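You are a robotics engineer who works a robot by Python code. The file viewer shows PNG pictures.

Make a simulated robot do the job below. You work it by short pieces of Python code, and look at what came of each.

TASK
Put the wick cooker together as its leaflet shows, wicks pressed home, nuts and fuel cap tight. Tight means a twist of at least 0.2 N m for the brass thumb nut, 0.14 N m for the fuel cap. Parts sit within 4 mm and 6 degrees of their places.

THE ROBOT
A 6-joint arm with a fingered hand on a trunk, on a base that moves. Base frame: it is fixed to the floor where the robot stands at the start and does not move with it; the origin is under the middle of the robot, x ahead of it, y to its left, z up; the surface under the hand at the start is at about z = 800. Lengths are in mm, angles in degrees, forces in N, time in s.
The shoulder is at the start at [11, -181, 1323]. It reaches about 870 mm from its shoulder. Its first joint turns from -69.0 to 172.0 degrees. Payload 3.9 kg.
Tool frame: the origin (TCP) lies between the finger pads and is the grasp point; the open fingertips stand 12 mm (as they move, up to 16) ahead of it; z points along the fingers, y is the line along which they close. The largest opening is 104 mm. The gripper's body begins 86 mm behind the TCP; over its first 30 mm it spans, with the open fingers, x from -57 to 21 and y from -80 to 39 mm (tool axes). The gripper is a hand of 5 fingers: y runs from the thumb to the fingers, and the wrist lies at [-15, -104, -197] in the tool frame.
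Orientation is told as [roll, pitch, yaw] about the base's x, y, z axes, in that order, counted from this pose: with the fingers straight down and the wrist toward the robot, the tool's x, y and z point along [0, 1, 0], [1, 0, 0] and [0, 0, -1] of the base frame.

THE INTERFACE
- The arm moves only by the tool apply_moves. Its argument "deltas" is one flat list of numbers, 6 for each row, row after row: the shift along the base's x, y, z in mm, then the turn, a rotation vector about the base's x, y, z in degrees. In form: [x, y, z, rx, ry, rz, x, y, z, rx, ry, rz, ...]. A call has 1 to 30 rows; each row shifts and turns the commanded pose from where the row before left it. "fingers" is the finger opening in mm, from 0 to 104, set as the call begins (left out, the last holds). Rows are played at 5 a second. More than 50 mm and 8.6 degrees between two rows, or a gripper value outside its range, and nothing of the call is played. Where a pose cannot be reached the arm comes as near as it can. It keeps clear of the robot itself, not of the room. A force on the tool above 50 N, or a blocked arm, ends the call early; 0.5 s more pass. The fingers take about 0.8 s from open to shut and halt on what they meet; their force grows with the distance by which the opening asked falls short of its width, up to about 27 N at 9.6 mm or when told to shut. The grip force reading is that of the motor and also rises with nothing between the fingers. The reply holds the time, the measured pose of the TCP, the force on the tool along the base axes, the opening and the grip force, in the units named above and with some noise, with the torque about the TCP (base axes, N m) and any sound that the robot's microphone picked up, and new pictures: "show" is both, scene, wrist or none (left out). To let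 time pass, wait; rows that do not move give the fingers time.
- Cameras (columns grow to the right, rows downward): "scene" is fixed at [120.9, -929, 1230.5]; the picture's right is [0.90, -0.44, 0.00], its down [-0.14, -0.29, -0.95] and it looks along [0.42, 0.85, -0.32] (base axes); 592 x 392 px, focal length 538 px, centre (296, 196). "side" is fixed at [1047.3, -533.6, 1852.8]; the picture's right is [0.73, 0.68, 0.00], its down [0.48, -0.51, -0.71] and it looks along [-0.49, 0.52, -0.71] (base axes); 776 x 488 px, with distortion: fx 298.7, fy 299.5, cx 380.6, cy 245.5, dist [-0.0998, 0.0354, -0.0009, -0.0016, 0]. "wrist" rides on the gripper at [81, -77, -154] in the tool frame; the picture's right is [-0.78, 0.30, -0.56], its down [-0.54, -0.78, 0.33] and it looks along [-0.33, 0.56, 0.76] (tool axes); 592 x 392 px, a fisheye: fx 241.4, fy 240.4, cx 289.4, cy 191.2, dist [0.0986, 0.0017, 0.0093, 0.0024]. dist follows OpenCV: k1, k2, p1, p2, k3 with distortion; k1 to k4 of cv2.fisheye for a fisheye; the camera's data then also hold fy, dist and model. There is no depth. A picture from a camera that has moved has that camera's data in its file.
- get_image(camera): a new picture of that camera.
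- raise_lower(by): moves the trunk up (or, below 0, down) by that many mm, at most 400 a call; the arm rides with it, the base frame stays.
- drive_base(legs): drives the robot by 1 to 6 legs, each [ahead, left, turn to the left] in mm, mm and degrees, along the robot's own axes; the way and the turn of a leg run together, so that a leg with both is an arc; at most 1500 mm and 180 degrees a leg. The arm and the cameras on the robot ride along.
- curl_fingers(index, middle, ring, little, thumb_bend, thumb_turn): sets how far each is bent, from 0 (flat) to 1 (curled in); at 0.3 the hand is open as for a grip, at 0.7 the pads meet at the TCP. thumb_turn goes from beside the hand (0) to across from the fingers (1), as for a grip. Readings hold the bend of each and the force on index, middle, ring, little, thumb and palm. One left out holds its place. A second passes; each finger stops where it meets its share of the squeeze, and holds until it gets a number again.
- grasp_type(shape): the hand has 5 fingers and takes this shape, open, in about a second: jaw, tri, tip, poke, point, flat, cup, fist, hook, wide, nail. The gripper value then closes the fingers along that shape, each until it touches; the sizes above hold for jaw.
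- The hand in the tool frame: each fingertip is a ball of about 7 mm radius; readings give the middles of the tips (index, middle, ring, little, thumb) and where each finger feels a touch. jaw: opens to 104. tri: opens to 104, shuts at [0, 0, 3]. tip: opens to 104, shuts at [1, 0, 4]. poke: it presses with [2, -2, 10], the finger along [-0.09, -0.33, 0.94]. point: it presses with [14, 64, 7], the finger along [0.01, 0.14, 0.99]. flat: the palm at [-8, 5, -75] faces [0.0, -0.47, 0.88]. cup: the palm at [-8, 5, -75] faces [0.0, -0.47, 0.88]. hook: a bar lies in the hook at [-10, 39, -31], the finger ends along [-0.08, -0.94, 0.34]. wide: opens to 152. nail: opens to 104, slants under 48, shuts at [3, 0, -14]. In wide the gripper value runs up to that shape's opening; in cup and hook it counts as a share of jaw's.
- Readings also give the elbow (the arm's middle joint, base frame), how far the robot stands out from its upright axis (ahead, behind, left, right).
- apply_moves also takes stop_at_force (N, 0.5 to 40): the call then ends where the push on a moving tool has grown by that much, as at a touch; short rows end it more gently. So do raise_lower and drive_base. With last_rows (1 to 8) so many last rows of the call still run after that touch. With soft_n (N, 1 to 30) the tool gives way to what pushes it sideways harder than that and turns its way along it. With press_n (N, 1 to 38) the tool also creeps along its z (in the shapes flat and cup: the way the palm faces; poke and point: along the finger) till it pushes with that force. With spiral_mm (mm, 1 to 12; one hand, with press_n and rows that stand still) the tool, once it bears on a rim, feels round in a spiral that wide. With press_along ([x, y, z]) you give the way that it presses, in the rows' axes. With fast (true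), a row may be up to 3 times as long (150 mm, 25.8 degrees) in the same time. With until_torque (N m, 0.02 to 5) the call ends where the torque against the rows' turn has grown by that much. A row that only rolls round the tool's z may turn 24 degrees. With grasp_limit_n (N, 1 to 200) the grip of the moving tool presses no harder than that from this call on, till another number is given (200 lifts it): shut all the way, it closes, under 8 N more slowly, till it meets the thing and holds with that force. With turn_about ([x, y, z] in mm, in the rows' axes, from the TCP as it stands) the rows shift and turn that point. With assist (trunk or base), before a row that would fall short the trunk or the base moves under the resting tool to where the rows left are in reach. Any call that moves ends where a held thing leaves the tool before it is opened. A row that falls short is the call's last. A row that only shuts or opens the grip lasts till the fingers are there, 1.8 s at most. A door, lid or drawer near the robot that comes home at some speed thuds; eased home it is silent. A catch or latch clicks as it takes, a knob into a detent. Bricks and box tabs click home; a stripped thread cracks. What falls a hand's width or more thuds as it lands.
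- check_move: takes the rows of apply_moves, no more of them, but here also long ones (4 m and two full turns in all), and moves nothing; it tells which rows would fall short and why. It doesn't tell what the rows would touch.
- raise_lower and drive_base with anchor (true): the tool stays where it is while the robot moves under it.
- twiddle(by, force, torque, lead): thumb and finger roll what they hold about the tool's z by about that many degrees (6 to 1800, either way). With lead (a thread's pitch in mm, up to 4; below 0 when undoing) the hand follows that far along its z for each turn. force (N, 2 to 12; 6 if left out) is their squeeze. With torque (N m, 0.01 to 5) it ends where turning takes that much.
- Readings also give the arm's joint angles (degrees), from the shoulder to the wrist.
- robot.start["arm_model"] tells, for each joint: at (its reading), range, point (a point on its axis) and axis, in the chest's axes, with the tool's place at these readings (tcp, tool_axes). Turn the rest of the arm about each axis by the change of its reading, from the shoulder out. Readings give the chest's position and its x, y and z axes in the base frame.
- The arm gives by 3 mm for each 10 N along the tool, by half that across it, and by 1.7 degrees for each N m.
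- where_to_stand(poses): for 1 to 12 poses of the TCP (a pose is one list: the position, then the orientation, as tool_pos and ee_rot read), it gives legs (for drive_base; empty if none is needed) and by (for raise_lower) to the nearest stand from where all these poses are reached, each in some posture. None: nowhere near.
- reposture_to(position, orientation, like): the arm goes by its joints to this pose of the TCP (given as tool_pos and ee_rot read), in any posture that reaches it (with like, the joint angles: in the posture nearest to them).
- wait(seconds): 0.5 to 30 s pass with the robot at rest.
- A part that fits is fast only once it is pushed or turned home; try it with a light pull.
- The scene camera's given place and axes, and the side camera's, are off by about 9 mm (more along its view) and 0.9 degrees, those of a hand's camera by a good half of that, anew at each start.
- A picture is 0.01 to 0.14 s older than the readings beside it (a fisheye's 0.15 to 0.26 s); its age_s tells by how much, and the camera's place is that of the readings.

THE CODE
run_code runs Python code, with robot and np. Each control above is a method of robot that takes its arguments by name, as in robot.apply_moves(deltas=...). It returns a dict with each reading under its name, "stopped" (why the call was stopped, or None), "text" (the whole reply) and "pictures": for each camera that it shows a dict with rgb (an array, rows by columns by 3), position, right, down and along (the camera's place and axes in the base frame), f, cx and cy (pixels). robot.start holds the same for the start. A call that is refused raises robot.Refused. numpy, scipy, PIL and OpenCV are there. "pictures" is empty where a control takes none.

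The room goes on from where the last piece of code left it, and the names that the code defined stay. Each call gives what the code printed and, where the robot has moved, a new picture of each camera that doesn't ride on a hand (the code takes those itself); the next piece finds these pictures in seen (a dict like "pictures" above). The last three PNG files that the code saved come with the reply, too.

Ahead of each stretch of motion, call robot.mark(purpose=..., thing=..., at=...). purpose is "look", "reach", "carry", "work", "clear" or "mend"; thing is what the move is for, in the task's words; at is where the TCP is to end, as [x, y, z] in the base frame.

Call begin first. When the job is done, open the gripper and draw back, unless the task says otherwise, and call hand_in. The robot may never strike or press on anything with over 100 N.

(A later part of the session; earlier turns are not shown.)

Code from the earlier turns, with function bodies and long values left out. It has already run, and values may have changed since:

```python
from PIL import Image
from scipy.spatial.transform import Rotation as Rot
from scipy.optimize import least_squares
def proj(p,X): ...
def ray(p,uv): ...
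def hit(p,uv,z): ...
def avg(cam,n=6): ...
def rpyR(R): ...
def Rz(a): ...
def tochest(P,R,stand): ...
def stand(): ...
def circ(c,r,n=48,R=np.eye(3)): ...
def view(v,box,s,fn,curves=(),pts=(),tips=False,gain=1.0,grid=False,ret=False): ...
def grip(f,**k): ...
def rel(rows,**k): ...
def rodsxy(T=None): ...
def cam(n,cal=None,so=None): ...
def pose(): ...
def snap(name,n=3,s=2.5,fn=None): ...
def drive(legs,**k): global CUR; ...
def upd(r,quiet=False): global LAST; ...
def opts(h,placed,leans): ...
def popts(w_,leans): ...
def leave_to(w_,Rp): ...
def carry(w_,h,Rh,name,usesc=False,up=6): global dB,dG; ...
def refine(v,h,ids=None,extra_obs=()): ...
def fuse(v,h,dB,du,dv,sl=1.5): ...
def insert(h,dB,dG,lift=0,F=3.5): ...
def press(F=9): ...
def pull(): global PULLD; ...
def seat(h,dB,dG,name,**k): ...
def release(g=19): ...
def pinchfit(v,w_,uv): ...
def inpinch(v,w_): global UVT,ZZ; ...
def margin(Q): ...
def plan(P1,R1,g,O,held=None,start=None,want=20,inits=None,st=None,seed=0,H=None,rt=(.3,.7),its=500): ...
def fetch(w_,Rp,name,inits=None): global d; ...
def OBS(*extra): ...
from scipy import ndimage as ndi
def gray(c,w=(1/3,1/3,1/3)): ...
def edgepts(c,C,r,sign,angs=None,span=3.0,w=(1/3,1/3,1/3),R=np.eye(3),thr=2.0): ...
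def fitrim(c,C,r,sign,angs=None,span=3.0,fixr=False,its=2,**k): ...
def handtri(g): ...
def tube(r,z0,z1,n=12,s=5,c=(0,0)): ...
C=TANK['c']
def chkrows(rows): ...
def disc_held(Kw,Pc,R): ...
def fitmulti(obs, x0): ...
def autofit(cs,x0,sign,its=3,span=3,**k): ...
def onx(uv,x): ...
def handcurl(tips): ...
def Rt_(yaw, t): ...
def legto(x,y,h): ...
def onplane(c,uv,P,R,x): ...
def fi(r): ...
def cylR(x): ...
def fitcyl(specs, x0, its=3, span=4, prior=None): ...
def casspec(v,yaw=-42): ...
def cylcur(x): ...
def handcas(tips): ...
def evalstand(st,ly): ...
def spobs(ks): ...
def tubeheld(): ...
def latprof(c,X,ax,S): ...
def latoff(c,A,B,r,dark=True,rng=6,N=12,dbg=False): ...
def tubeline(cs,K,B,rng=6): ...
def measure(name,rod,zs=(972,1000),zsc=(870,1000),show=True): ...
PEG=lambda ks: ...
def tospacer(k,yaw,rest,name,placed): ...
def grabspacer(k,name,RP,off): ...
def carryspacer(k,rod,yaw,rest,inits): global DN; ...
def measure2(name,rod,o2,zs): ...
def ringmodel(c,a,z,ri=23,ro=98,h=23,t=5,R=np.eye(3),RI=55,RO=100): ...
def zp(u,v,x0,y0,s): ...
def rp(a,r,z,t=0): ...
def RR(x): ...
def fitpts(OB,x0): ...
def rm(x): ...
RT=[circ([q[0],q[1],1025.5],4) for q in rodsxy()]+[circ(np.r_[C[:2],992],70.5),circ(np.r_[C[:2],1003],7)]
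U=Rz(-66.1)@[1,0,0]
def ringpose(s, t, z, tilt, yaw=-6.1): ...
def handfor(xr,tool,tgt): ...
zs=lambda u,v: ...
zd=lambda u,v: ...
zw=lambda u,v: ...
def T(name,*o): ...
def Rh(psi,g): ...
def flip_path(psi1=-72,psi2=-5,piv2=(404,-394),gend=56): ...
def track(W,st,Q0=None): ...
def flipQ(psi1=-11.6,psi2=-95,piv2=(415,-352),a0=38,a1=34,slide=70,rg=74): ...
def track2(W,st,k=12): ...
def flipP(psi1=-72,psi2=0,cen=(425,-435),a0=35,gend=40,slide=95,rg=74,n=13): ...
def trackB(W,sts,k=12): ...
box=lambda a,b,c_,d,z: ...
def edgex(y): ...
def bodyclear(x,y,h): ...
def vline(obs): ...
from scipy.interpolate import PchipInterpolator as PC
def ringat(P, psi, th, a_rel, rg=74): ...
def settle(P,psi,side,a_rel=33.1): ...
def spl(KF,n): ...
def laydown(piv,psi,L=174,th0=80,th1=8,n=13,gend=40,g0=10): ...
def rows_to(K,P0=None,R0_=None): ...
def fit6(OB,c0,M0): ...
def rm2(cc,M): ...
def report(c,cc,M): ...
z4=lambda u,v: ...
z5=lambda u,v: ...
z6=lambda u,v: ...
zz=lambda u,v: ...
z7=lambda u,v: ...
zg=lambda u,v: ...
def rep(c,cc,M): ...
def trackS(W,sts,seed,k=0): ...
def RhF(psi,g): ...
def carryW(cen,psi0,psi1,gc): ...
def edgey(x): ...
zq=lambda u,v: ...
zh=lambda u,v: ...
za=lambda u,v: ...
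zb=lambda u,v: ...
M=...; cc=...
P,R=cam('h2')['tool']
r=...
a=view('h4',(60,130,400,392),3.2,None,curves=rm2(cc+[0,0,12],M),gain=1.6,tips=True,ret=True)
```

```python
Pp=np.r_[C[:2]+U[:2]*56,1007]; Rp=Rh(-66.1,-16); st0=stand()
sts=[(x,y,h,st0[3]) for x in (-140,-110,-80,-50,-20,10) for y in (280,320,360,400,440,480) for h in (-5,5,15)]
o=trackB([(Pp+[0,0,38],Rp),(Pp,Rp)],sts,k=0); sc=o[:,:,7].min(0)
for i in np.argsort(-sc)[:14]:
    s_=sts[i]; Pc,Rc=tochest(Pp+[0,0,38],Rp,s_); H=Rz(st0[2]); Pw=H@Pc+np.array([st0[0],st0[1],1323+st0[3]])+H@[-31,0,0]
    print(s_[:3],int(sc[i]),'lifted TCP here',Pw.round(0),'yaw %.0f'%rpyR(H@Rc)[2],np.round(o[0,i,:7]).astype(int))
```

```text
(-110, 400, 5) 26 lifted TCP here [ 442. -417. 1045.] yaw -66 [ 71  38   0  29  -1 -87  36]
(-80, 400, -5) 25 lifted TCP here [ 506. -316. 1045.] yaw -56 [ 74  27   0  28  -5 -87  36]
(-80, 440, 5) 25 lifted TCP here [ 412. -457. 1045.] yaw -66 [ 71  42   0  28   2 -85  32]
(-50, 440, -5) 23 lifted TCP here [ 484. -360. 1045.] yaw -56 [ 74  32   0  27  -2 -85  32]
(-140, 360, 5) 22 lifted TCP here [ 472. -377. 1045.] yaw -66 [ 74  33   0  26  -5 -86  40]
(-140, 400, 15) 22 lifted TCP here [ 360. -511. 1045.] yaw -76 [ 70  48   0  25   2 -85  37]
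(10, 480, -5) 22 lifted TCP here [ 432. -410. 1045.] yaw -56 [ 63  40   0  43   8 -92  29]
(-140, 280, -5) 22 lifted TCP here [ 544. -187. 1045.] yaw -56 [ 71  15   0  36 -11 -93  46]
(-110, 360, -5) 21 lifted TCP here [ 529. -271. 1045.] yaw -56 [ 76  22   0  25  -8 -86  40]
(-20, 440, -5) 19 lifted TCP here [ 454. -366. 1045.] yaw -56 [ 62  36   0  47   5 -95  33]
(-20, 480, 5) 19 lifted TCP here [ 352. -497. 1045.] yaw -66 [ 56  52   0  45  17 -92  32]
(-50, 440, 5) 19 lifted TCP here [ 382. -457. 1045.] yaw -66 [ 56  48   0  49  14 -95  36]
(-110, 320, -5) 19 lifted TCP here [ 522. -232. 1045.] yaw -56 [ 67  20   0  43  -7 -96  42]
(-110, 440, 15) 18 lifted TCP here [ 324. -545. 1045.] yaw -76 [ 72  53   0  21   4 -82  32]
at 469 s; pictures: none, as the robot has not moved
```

```python
P,R=pose()
KF=np.array([[*P,-94.2,-15.8],[316,-484,842,-92,-16],[350,-458,905,-84,-16],[412,-428,995,-72,-16],[441,-420,1045,-66.1,-16]])
n=15; e=np.linspace(0,1,n+1); e=0.55*e+0.45*(3*e**2-2*e**3)
K5=PC(np.array([0,.55,1.4,2.5,3.2]),KF)(e*3.2)[1:]
rows=rows_to(K5)+[np.zeros(6)]; print(chkrows(rows),np.linalg.norm(np.array(rows)[:,:3],axis=1).round())
if chkrows(rows).startswith('every'):
    r=rel(rows); fi(r); p=snap('h6')
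    view('h6',(0,0,592,392),2,'a.png',gain=1.4,tips=True)
```

```text
every row is in reach [ 6.  9. 12. 15. 21. 25. 25. 27. 28. 27. 23. 20. 17. 14. 11.  0.]
t 473.3 P [441.2, -419.9, 1047.0] rpy [-0.1, 16.2, -65.7] F [-0.8, 0.3, -2.7] M [-0.18, -0.09, 0.03] gap 70.1 gf 19.6 heard None stop 
  tips [[9.1, 41.1, 3.5], [-8.7, 33.4, 3.6], [-24.1, -4.2, -65.4], [-37.0, -4.7, -71.5], [0.2, -44.9, 4.1]] 
  f [11.9, 9.7, 0.0, 0.0, 20.9, 0.1] touch [[9.3, 42.2, -10.3], [-7.6, 40.5, -10.2], None, None, [1.3, -42.2, -14.0]] bend [0.44, 0.5, 1.0, 1.0, 0.39, 0.99] meanF None
at 473 s; pictures: scene, side, a.png
```

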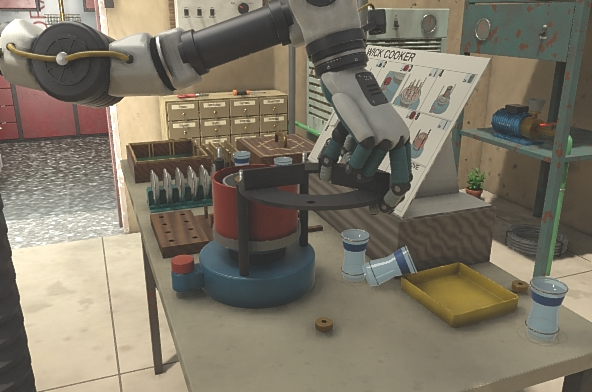

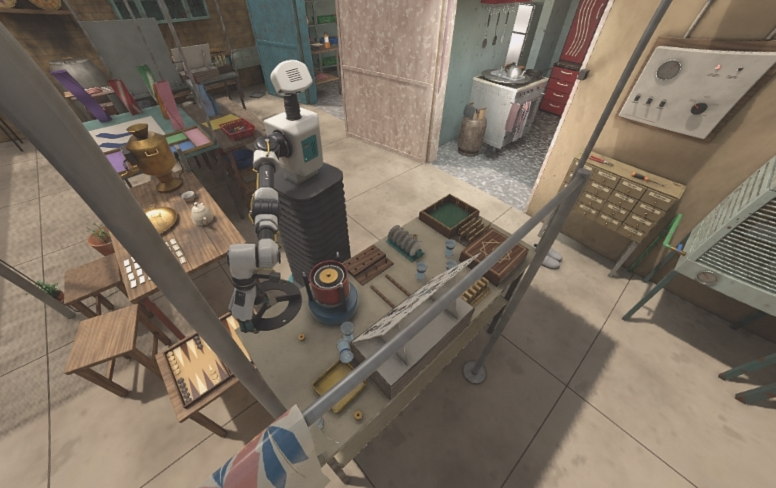

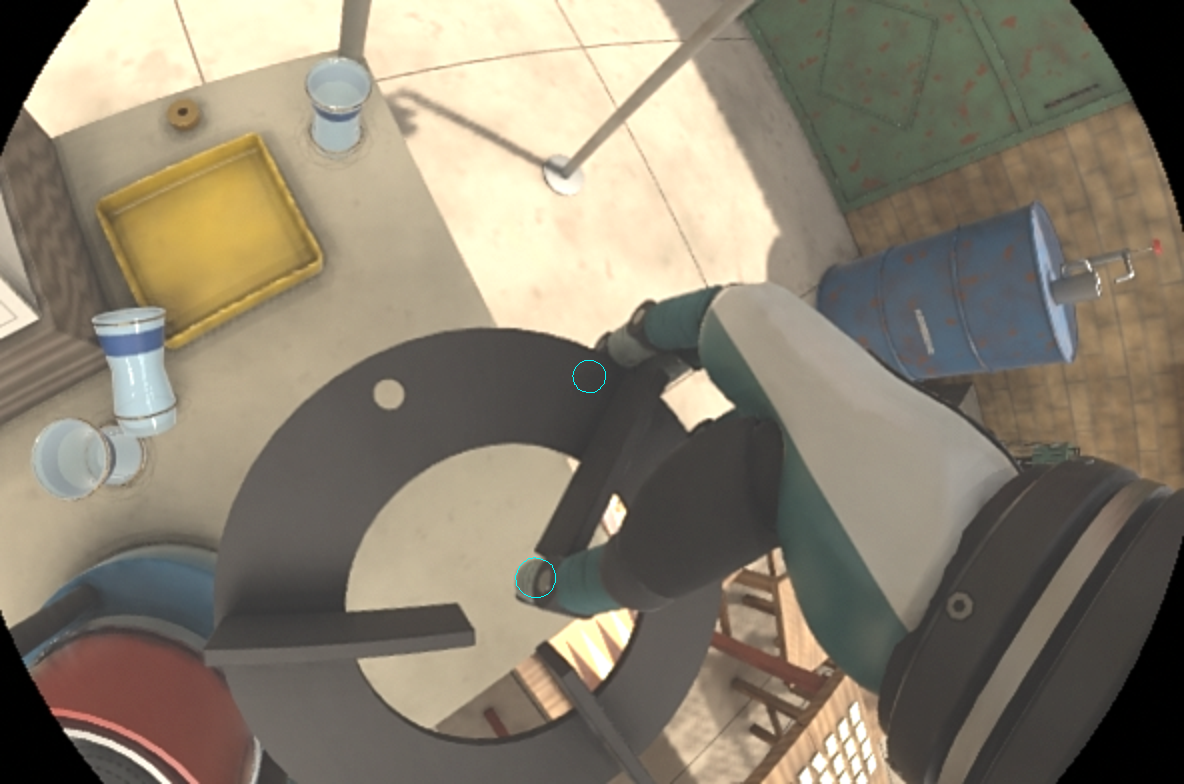

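```python
s1=avg('scene',6); s2=avg('side',6)
c=cam('h6'); P,R=c['tool']
D=R@cam('h3')['tool'][1].T; cc0=P+D@(cc-cam('h3')['tool'][0]); M0=D@M
# automatic edge fit of the ring: circles and support edges
def ringfit(cams,cc0,M0,its=4,verbose=True,thr=2.5):
    cc_,M_=cc0.copy(),M0.copy()
    for it in range(its):
        obs=[]
        for c,segs in cams:
            G=gray(c,(1/3,1/3,1/3)); span=(3.5,2.2,1.5,1.5,1.5)[it]
            for X,Tn in segs(cc_,M_,c):
                Xw=cc_+M_@X; p0,p1=proj(c,[Xw,Xw+M_@Tn*0.3])
                if not(3<p0[0]<c['rgb'].shape[1]-4 and 3<p0[1]<c['rgb'].shape[0]-4): continue
                t=(p1-p0)/np.linalg.norm(p1-p0); n=np.array([-t[1],t[0]]); s=np.arange(-span,span+.01,.1)
                pr=np.mean([ndi.map_coordinates(G,((p0+t*k)[None]+s[:,None]*n)[:,::-1].T,order=3,mode='nearest',prefilter=False) for k in(-.6,0,.6)],0)
                g=np.abs(np.gradient(pr,.1)); i=int(np.argmax(g))
                if 0<i<len(s)-1 and g[i]>thr: obs.append((c,X,p0+s[i]*n,n))
        grp=[(c,np.array([o[1] for o in obs if o[0] is c]),np.array([o[2] for o in obs if o[0] is c]),np.array([o[3] for o in obs if o[0] is c])) for c,_ in cams]
        def f(x):
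            Mx=Rot.from_rotvec(x[3:],degrees=True).as_matrix()@M_
            return np.concatenate([((proj(c,cc_+x[:3]+X@Mx.T)-uv)*n).sum(1) for c,X,uv,n in grp if len(X)])
        s_=least_squares(f,np.zeros(6),loss='cauchy',f_scale=0.4); cc_=cc_+s_.x[:3]; M_=Rot.from_rotvec(s_.x[3:],degrees=True).as_matrix()@M_
    if verbose: print('fit n',[len(g_[1]) for g_ in grp],'mad %.2f'%np.median(np.abs(s_.fun)))
    return cc_,M_
def rimsegs(cc_,M_,c,outer=range(0,360,4),inner=range(0,360,6),holes=(),sup=()):
    o=M_.T@(np.array(c['position'])-cc_); L=[]
    for a in outer:
        u=Rz(a)@[1,0,0]; facing=(o-u*100)@u>0; L.append((u*100+[0,0,-5 if facing else 0],Rz(a)@[0,1,0]))
    for a in inner:
        u=Rz(a)@[1,0,0]; facing=(o-u*56.5)@u<0; L.append((u*56.5+[0,0,-5 if facing else 0],Rz(a)@[0,1,0]))
    for h in holes:
        for a in range(0,360,30):
            u=Rz(a)@[1,0,0]; X=rp(h,86,0)+u*5; facing=(o-X)@u<0; L.append((X+[0,0,-5 if facing else 0],Rz(a)@[0,1,0]))
    for a,rs in sup:
        v=Rz(a)@[0,1,0]; sg=np.sign(o@v)
        for r_ in rs: L+=[(rp(a,r_,23,-2.5*sg),Rz(a)@[1,0,0]),(rp(a,r_,0,2.5*sg),Rz(a)@[1,0,0])]
    return L
wsegs=lambda a,b,c:rimsegs(a,b,c,outer=list(range(190,294,4))+list(range(308,330,4))+list(range(68,108,4)),inner=list(range(192,288,5))+list(range(312,360,5))+list(range(0,48,5))+list(range(72,104,5)),holes=(240,),sup=((300,range(24,52,4)),(180,range(26,52,4))))
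ssegs=lambda a,b,c:rimsegs(a,b,c,outer=list(range(64,172,4)),inner=list(range(70,170,8)),sup=((60,range(26,96,6)),))
c1=cam(s1)
ccw,Mw=ringfit([(c,wsegs)],cc0,M0); ccb,Mb=ringfit([(c,wsegs),(c1,ssegs)],ccw,Mw)
for a_,b_ in ((cc0,M0),(ccw,Mw),(ccb,Mb)): print(a_.round(1),'tilt',np.degrees(b_[:2,2]).round(2),'az %.2f'%np.degrees(np.arctan2(b_[1,0],b_[0,0])),'in tool',(R.T@(a_-P)).round(1))
view('h6',(90,150,380,392),4,'a.png',curves=rm2(ccw,Mw),gain=1.6,tips=True)
view(s1,(220,140,420,240),6,'b.png',curves=rm2(ccb,Mb),gain=1.8)
```

```text
fit n [94] mad 0.29
fit n [90, 31] mad 0.28
[ 418.3 -367.1 1050.8] tilt [ 0.3 -0.4] az 114.92 in tool [  0.4 -55.3  12.2]
[ 418.1 -366.2 1049.6] tilt [-0.8  1.3] az 114.44 in tool [  0.6 -55.8  13.5]
[ 417.7 -367.5 1049.5] tilt [-0.8 -0.1] az 115.22 in tool [ -0.3 -54.8  13.4]
at 473 s; pictures: a.png, b.png
```

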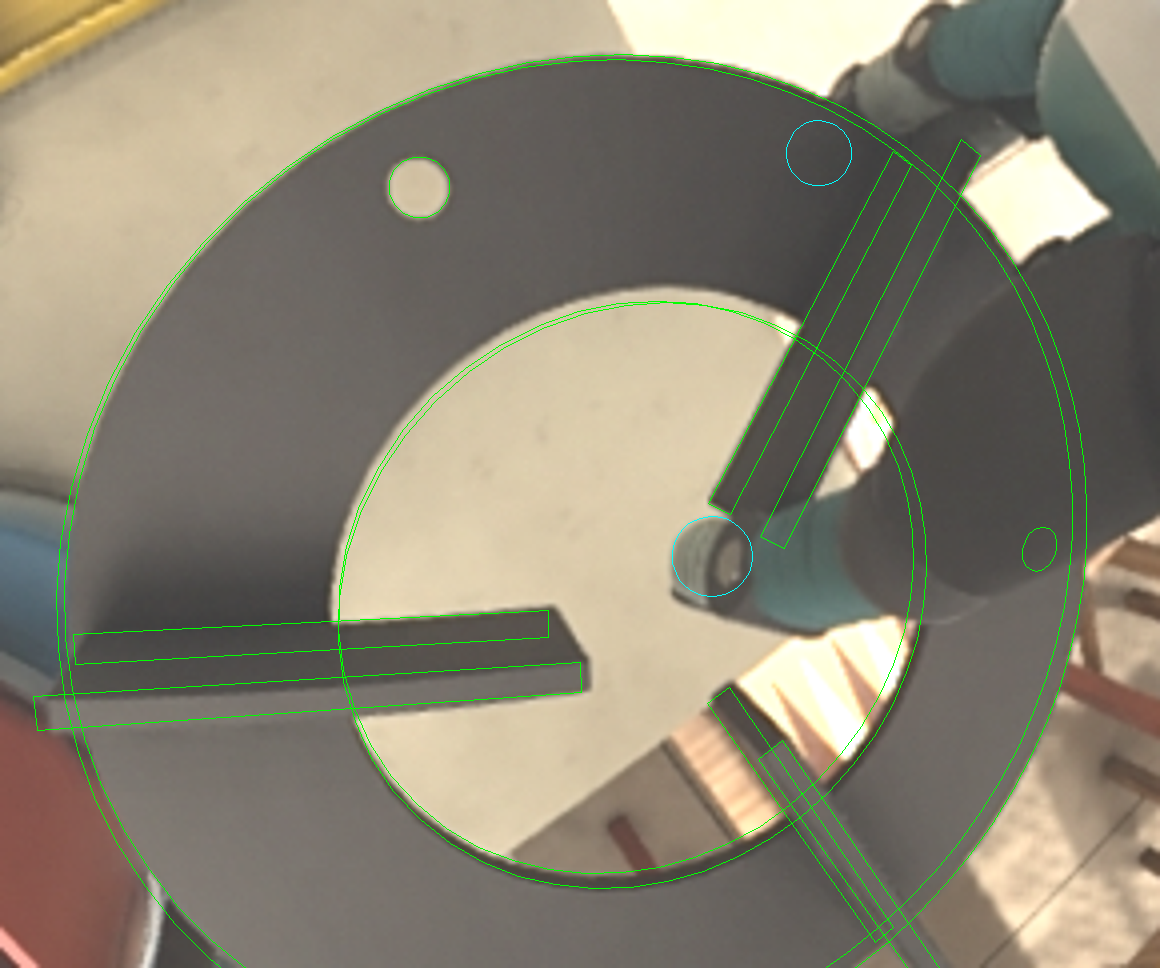

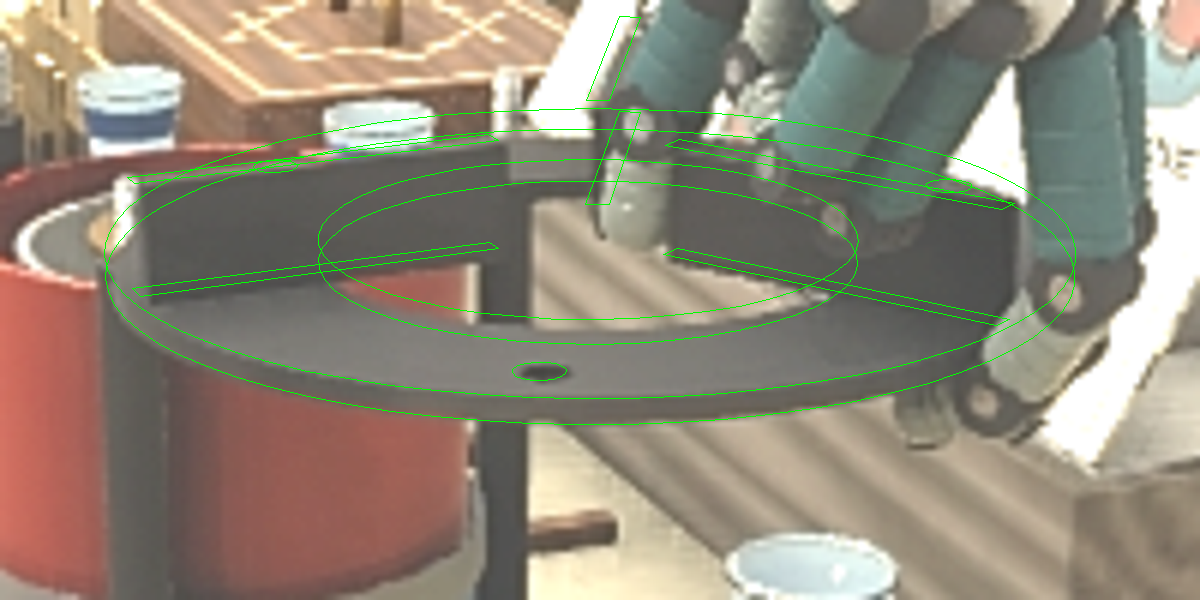

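```python
x0,y0,h0,_=stand(); d=C[:2]-np.array([418,-367.])
r=drive([legto(x0+d[0],y0+d[1],h0)]); fi(r)
p=snap('h7',n=5); s1=avg('scene',8); s2=avg('side',6)
def rimsegs(cc_,M_,c,outer=range(0,360,4),inner=range(0,360,6),holes=(),sup=(),RI=58):
    o=M_.T@(np.array(c['position'])-cc_); L=[]
    for a in outer:
        u=Rz(a)@[1,0,0]; facing=(o-u*100)@u>0; L.append((u*100+[0,0,-5 if facing else 0],Rz(a)@[0,1,0]))
    for a in inner:
        u=Rz(a)@[1,0,0]; facing=(o-u*RI)@u<0; L.append((u*RI+[0,0,-5 if facing else 0],Rz(a)@[0,1,0]))
    for h in holes:
        for a in range(0,360,30):
            u=Rz(a)@[1,0,0]; X=rp(h,86,0)+u*5; facing=(o-X)@u<0; L.append((X+[0,0,-5 if facing else 0],Rz(a)@[0,1,0]))
    for a,rs in sup:
        v=Rz(a)@[0,1,0]; sg=np.sign(o@v)
        for r_ in rs: L+=[(rp(a,r_,23,-2.5*sg),Rz(a)@[1,0,0]),(rp(a,r_,0,2.5*sg),Rz(a)@[1,0,0])]
    return L
def rm2(cc,M): return [k@M.T+cc for k in ringmodel([0,0],0,0,ri=20,ro=96,RI=58)+[circ([0,0,-5],100,n=72),circ([0,0,-5],58)]]
c6=cam('h6'); ccw,Mw=ringfit([(c6,wsegs)],cc0,M0); P6,R6=c6['tool']; cT,MT=R6.T@(ccw-P6),R6.T@Mw; print(cT.round(1))
c=cam('h7'); P,R=c['tool']; cc7,M7=P+R@cT,R@MT; print(cc7.round(1),np.degrees(M7[:2,2]).round(2),np.degrees(np.arctan2(M7[1,0],M7[0,0])))
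view('h7',(90,150,380,392),4,'a.png',curves=rm2(cc7,M7)+RT,gain=1.6,tips=True)
view(s1,(195,120,345,220),8,'b.png',curves=rm2(cc7,M7)+RT,gain=1.8)
view(s1,(195,120,345,220),8,'c.png',gain=1.8)
```

```text
t 475.7 P [452.4, -190.7, 1046.3] rpy [0.0, 16.3, -65.6] F [0.0, -0.6, -4.3] M [-0.19, -0.08, -0.01] gap 70.0 gf 20.5 heard None stop 
(-113.0, 406.9, 5.3, -62.200000000000045)
  tips [[9.1, 41.1, 3.5], [-8.7, 33.4, 3.6], [-24.1, -4.2, -65.4], [-37.0, -4.7, -71.5], [0.2, -44.9, 4.1]] 
  f [12.0, 9.8, 0.1, 0.0, 21.0, 0.0] touch [[9.3, 40.8, -9.6], [-8.2, 41.0, -10.1], None, None, [0.2, -41.8, -14.1]] bend [0.44, 0.5, 1.0, 1.0, 0.39, 0.99] meanF None
fit n [116] mad 0.11
[  0.1 -54.6  14.6]
[ 428.6 -138.4 1048.2] [-0.3  1.6] 114.95028475515659
at 476 s; pictures: scene, side, a.png, b.png, c.png
```

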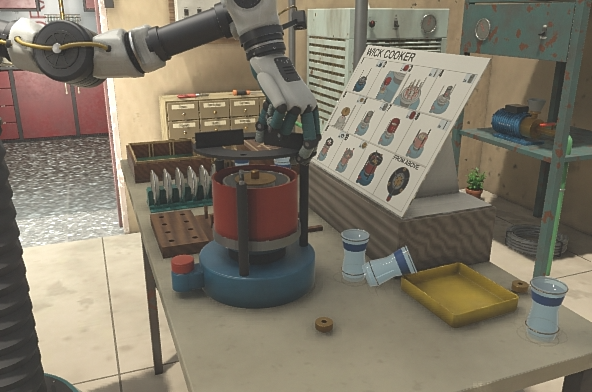

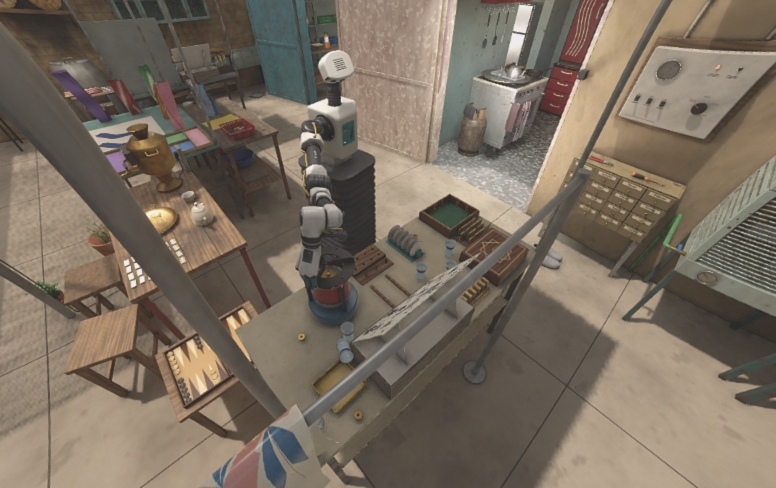

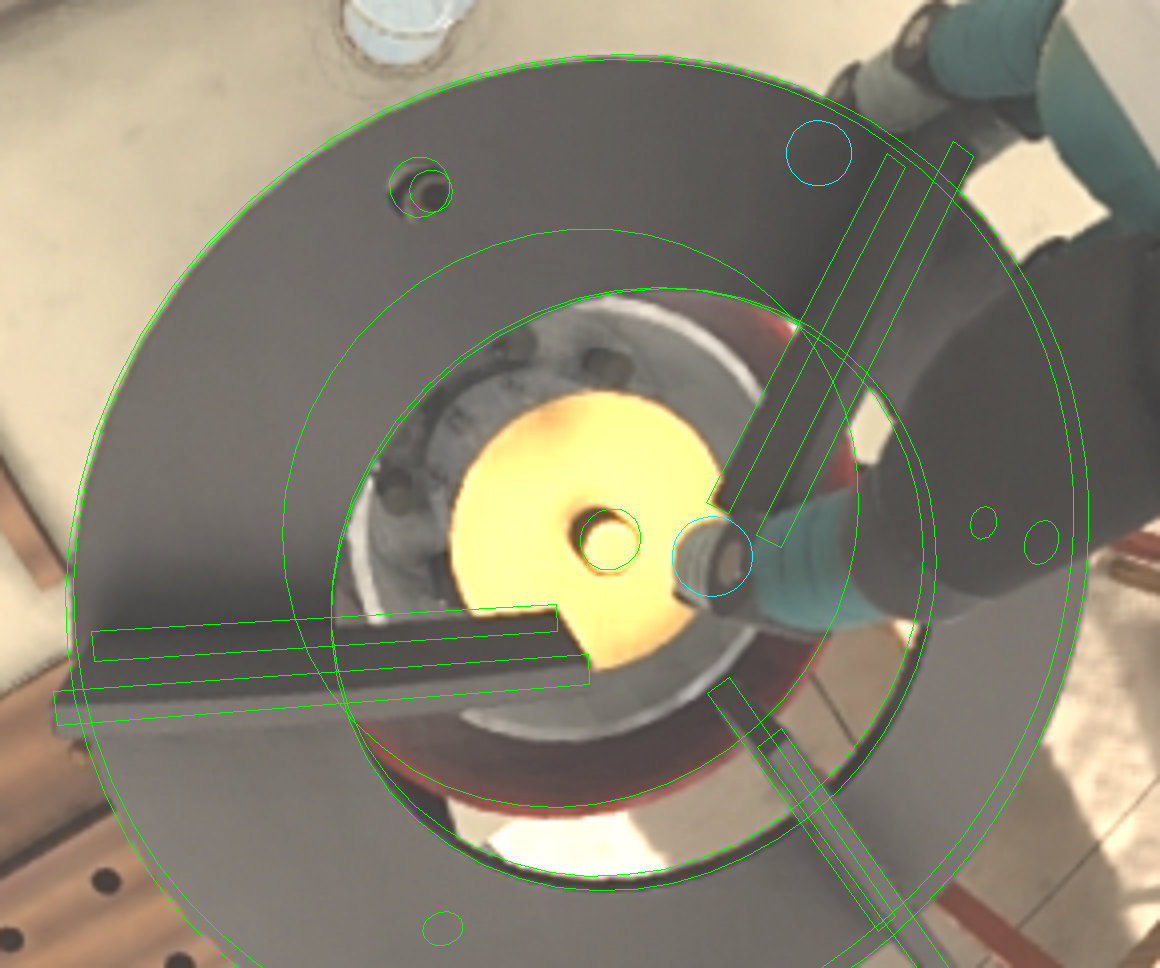

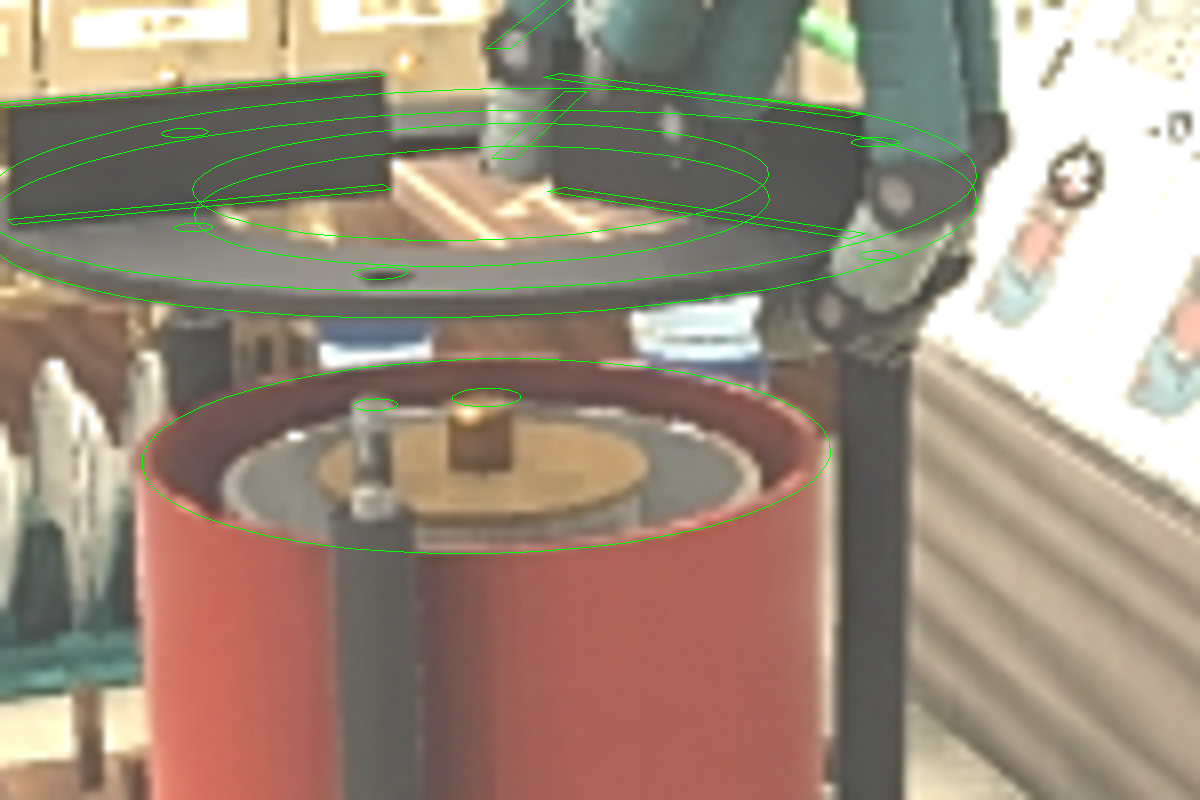

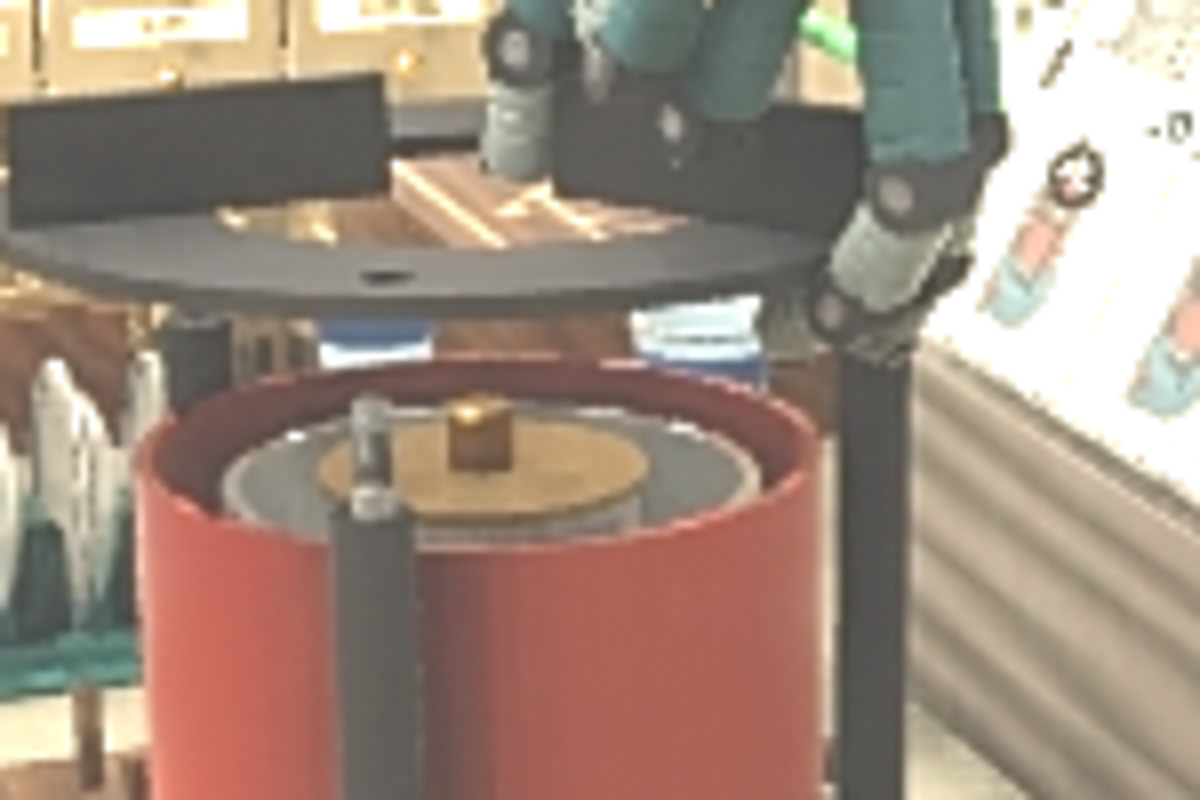

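```python
view('h7',(182,185,208,209),36,'a.png',gain=2.6)
view(s1,(228,145,256,190),22,'b.png',gain=2.2)
view(s2,(295,245,365,315),13,'c.png',curves=rm2(cc7,M7)+RT,gain=2.0)
c=cam('h7'); c1=cam(s1)
ccw,Mw=ringfit([(c,lambda a,b,c_:rimsegs(a,b,c_,outer=list(range(190,294,4))+list(range(308,330,4))+list(range(68,108,4)),inner=list(range(192,288,5))+list(range(312,360,5))+list(range(0,48,5)),sup=((300,range(24,52,4)),(180,range(26,52,4)))))],cc7,M7)
print(ccw.round(1),np.degrees(Mw[:2,2]).round(2),np.degrees(np.arctan2(Mw[1,0],Mw[0,0])))
ccb,Mb=ringfit([(c,wsegs),(c1,ssegs)],ccw,Mw); print(ccb.round(1),np.degrees(Mb[:2,2]).round(2),np.degrees(np.arctan2(Mb[1,0],Mb[0,0])))
for nm in ('h7','r7'):
    cw_=cam(nm)
    fitrim(cw_,np.r_[C[:2],992],70.5,0,angs=np.arange(105,215,4),span=4,fixr=True)
    fitrim(cw_,np.r_[C[:2],990],33,-1,angs=np.arange(-40,100,6),span=4)
```

```text
fit n [85] mad 0.10
[ 428.  -138.7 1048.2] [-0.1  1.4] 115.47580352621938
fit n [97, 63] mad 0.20
[ 427.9 -138.9 1048.2] [-0.2  1.2] 115.29568064794876
rim [ 424.9 -139.   992. ] r 70.50 n 23 mad 0.07
rim [ 425.8 -139.9  990. ] r 33.85 n 22 mad 0.07
rim [ 428.2 -138.9  992. ] r 70.50 n 23 mad 0.19
rim [ 425.8 -139.   990. ] r 34.01 n 24 mad 0.07
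at 476 s; pictures: a.png, b.png, c.png
```

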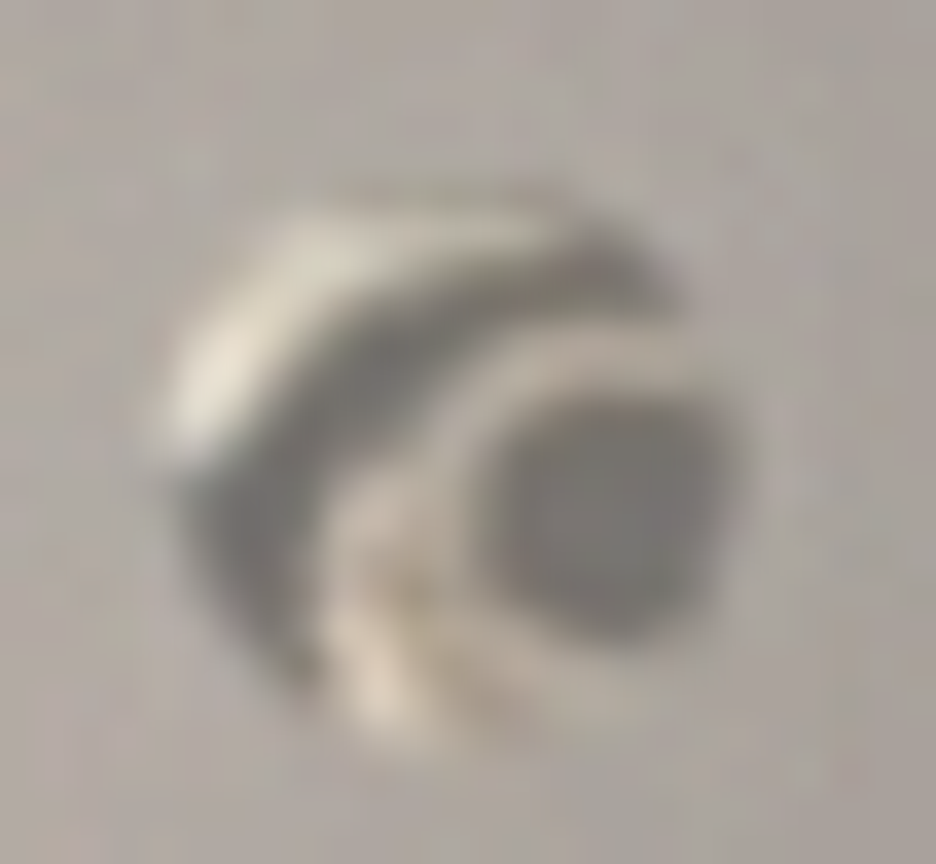

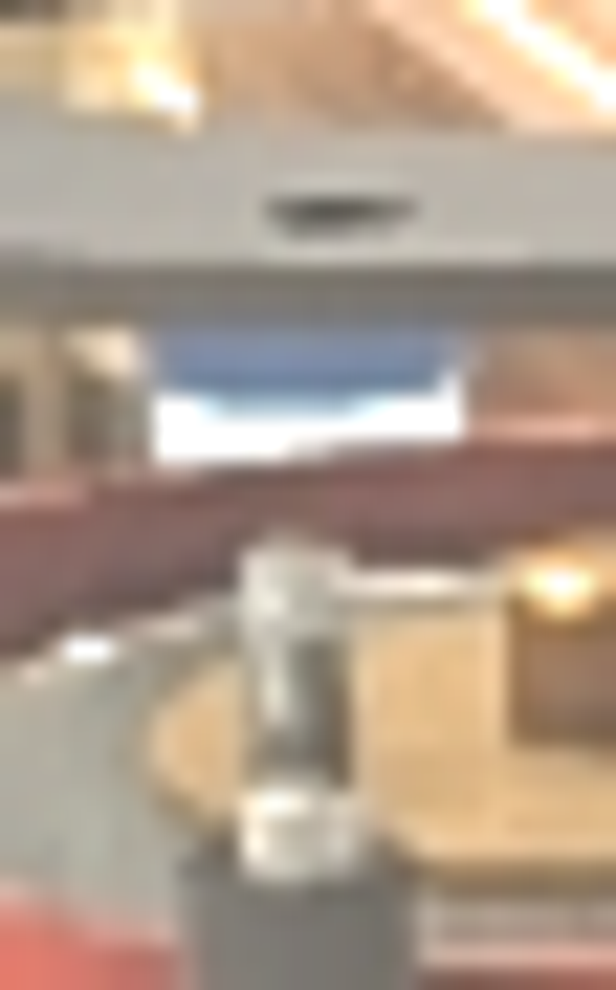

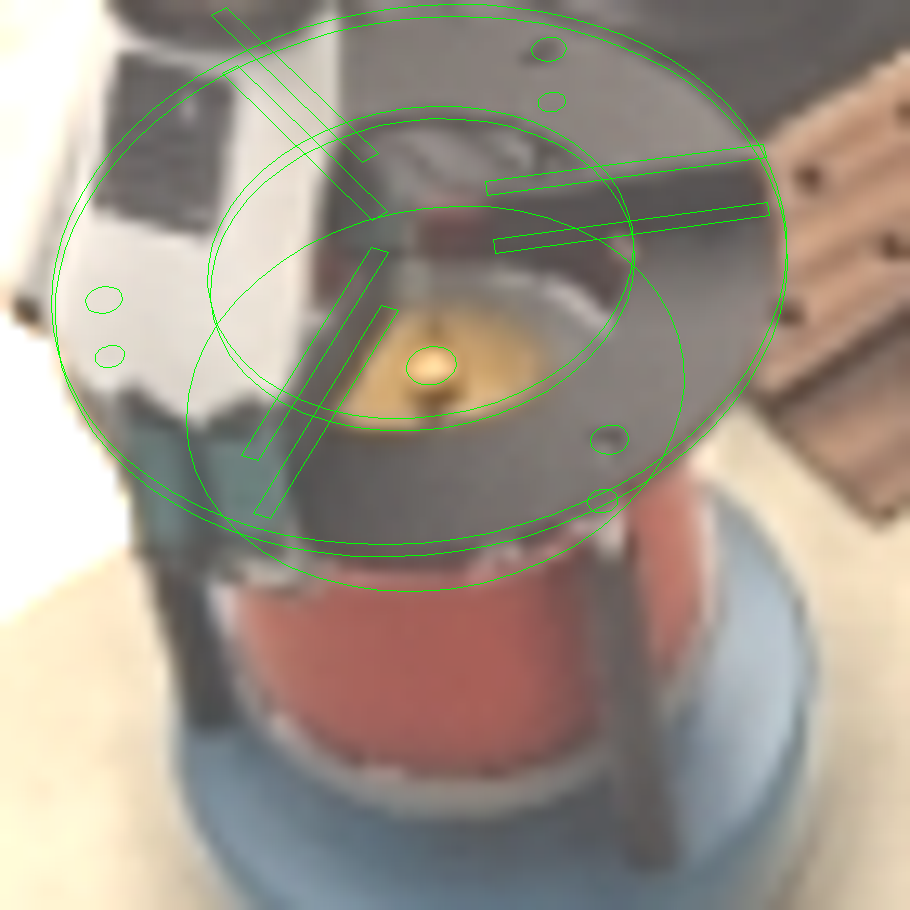

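```python
hB=hit(c,zp(460,465,182,185,36),(ccb+Mb@rp(240,86,-2.5))[2]); rB=hit(c,zp(625,522,182,185,36),1025.5); print('holeB',hB.round(2),'rodB',rB.round(2),'d',(rB-hB)[:2].round(2))
def lat(c_,uv,X):
    d=ray(c_,uv); n=np.array([d[1],-d[0],0]); n/=np.linalg.norm(n); return n, n@(np.array(c_['position'])-X)
XA=np.array([*rodsxy()[0][:2],0])
n,a=lat(c1,zp(336,213,228,145,22),XA); n,b=lat(c1,zp(298,562,228,145,22),XA); print('n',n.round(2),'holeA lat %.2f rodA lat %.2f'%(a,b))
# rods in the earlier unobstructed picture
c7=cam('r7'); view('r7',(175,185,215,225),12,'a.png',gain=1.5)
ims=[view('r7',b_,11,None,gain=1.5,ret=True) for b_ in ((175,185,215,225),(185,352,225,392),(305,258,345,298))]
Wd=Image.new('RGB',(440*3,440)); [Wd.paste(im,(440*i,0)) for i,im in enumerate(ims)]; Wd.save('a.png')
for h in (120,240,0): print(h,(ccb+Mb@rp(h,86,-2.5)).round(1))
print([np.round(q[:2],1) for q in rodsxy()])
for q in rodsxy(): print(np.round(latoff(c1,[q[0],q[1],1000],[q[0],q[1],880],7.5)[:2],2))
```

```text
holeB [ 513.8 -145.7 1046.2] rodB [ 511.3 -150.3 1025.5] d [-2.5 -4.6]
n [ 0.9 -0.3  0. ] holeA lat 2.59 rodA lat -0.67
120 [ 379.  -209.6 1047. ]
240 [ 513.6 -146.  1046.2]
0 [ 391.2  -61.2 1043.9]
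[array([ 376.8, -210.4]), array([ 512.9, -150. ]), array([392.6, -62.3])]
[-1.2 -2.5]
[-0.6 -0.9]
[-4.9 -5.9]
at 476 s; pictures: a.png
```

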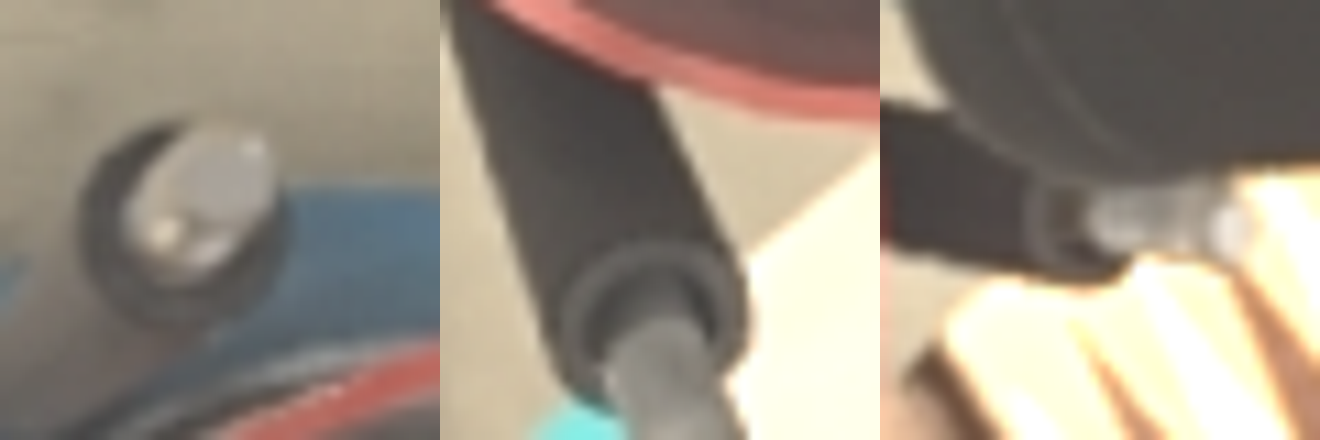

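```python
def ringmove(ctr,d,rv,ws=(.35,.4,.25),post=3,**k):
    P,R=pose(); D=Rot.from_rotvec(rv,degrees=True).as_matrix(); dP=np.array(d)+D@(P-ctr)-(P-ctr)
    return rel([np.r_[dP*w,np.array(rv)*w] for w in ws]+[[0]*6]*post,**k)
r=ringmove(ccb,[-2.3,-2.6,-14.3],[1.2,0.2,-1.37],stop_at_force=3); fi(r)
p=snap('h8',n=5); s1=avg('scene',8)
c=cam('h8'); c1=cam(s1); P,R=c['tool']
wsegs2=lambda a,b,c_:rimsegs(a,b,c_,outer=list(range(190,294,4))+list(range(308,330,4))+list(range(68,108,4)),inner=list(range(192,288,5))+list(range(312,360,5))+list(range(0,48,5)),sup=((300,range(24,52,4)),(180,range(26,52,4))))
cc8,M8=ringfit([(c,wsegs2),(c1,ssegs)],P+R@cT,R@MT); print(cc8.round(1),np.degrees(M8[:2,2]).round(2),np.degrees(np.arctan2(M8[1,0],M8[0,0])))
view('h8',(182,185,208,209),36,'a.png',gain=2.6)
view(s1,(228,145,256,190),22,'b.png',gain=2.2)
```

```text
t 477.1 P [449.2, -193.8, 1030.5] rpy [0.2, 17.5, -66.7] F [-0.5, -0.1, -3.3] M [-0.19, -0.09, 0.01] gap 69.7 gf 20.1 heard None stop 
  tips [[9.1, 41.1, 3.5], [-9.4, 33.1, 3.9], [-24.1, -4.2, -65.4], [-37.0, -4.7, -71.5], [1.4, -44.5, 4.1]] 
  f [12.8, 8.9, 0.0, 0.0, 21.1, 0.1] touch [[9.0, 41.7, -10.3], [-8.5, 40.7, -10.4], None, None, [1.0, -41.8, -13.8]] bend [0.44, 0.5, 1.0, 1.0, 0.39, 0.98] meanF [-0.14, 0.12, -3.67]
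fit n [91, 50] mad 0.33
[ 427.9 -140.7 1033.9] [-0.3  2.1] 113.62014668562493
at 477 s; pictures: scene, side, a.png, b.png
```

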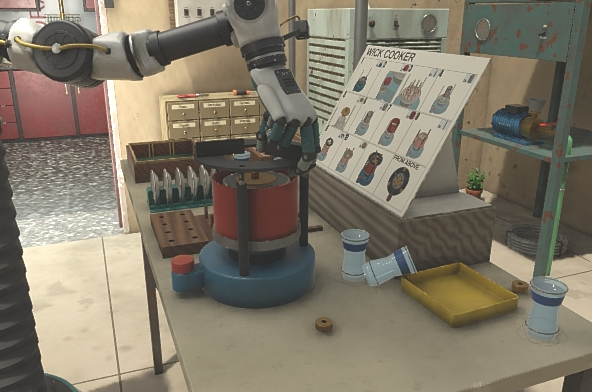

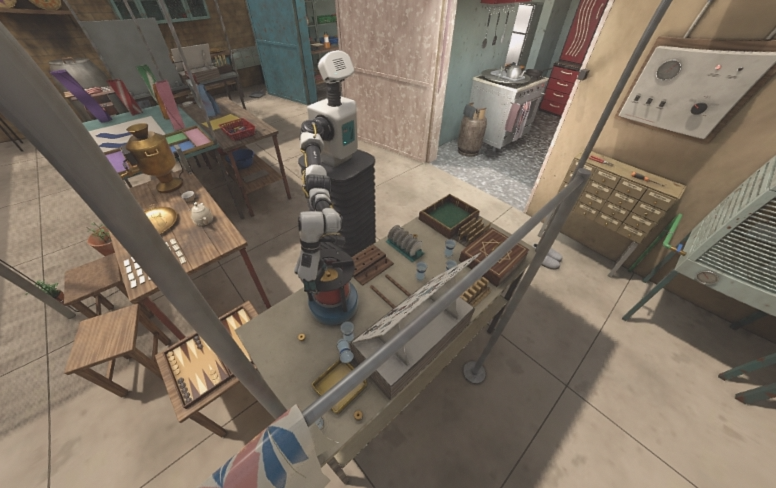

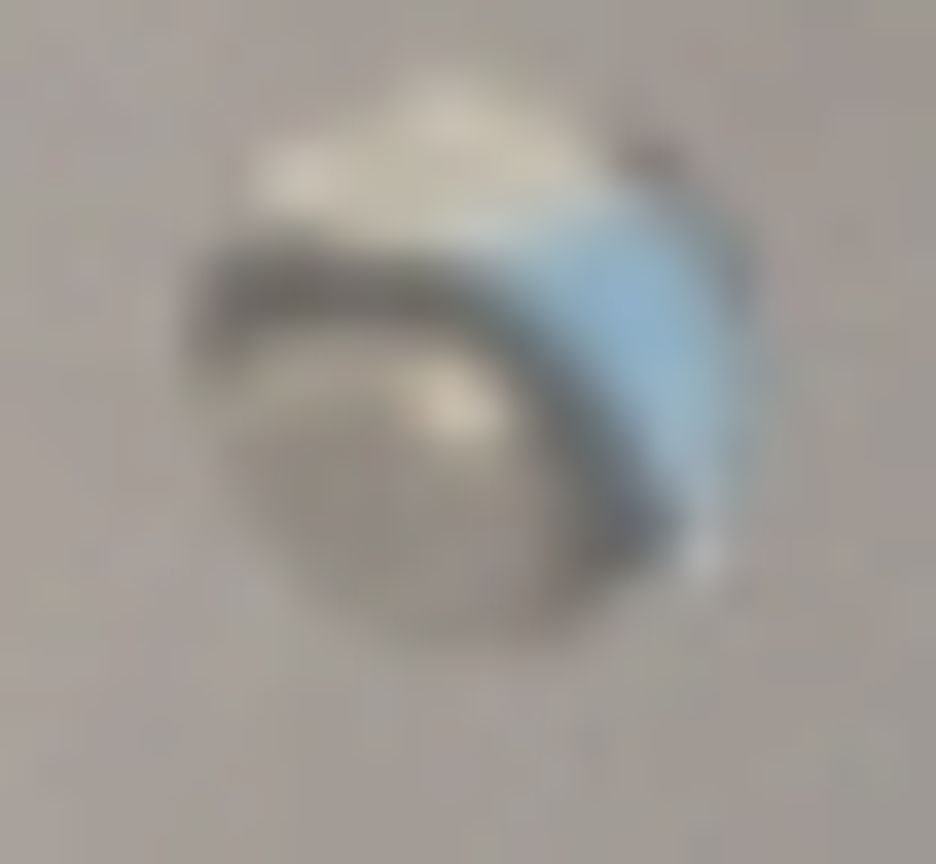

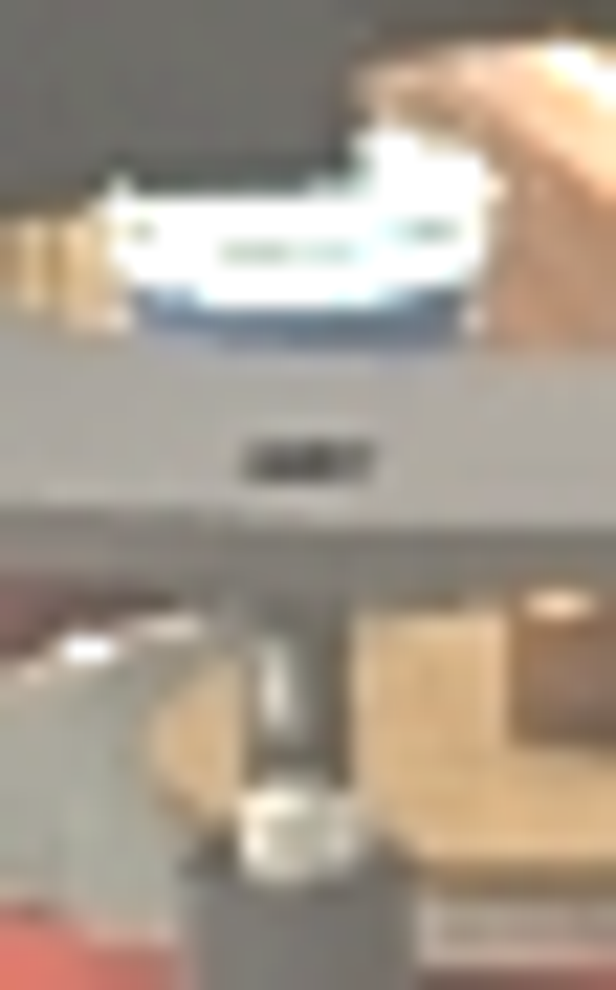

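```python
cc8,M8=ringfit([(c,wsegs2),(c1,ssegs)],cc8,M8); print(cc8.round(1),np.degrees(M8[:2,2]).round(2),np.degrees(np.arctan2(M8[1,0],M8[0,0])))
a_,b_=ringfit([(c,wsegs2)],cc8,M8); print(a_.round(1),np.degrees(b_[:2,2]).round(2),np.degrees(np.arctan2(b_[1,0],b_[0,0])))
hB=hit(c,zp(468,372,182,185,36),(cc8+M8@rp(240,86,-2.5))[2]); rB=hit(c,zp(355,520,182,185,36),1025.5); print('holeB',hB.round(2),'rodB',rB.round(2),'d',(rB-hB)[:2].round(2))
n,a=lat(c1,zp(310,462,228,145,22),XA); n,b=lat(c1,zp(298,680,228,145,22),XA); print('holeA lat %.2f rodA lat %.2f'%(a,b))
for h in (120,240,0): print(h,(cc8+M8@rp(h,86,-5)).round(1))
fitrim(c,np.r_[C[:2],992],70.5,0,angs=np.arange(105,215,4),span=4,fixr=True); fitrim(c,np.r_[C[:2],990],33,-1,angs=np.arange(-40,100,6),span=4)
view('h8',(90,150,380,392),4,'a.png',curves=rm2(cc8,M8)+RT,gain=1.6,tips=True)
view(s1,(185,120,335,220),8,'b.png',curves=rm2(cc8,M8)+RT,gain=1.8)
```

```text
fit n [91, 50] mad 0.34
[ 427.9 -140.6 1033.9] [-0.3  2.1] 113.62287352236073
fit n [84] mad 0.14
[ 427.9 -141.5 1033.4] [-0.1  0.2] 113.07392079389233
holeB [ 513.5 -151.8 1032.2] rodB [ 512.5 -149.1 1025.5] d [-1.   2.7]
holeA lat 0.34 rodA lat -0.92
120 [ 376.9 -210.  1031.2]
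240 [ 513.4 -150.4 1029.7]
0 [ 393.5  -62.1 1025.8]
rim [ 425.  -138.3  992. ] r 70.50 n 24 mad 0.13
rim [ 426. -139.  990.] r 34.09 n 19 mad 0.12
at 477 s; pictures: a.png, b.png
```

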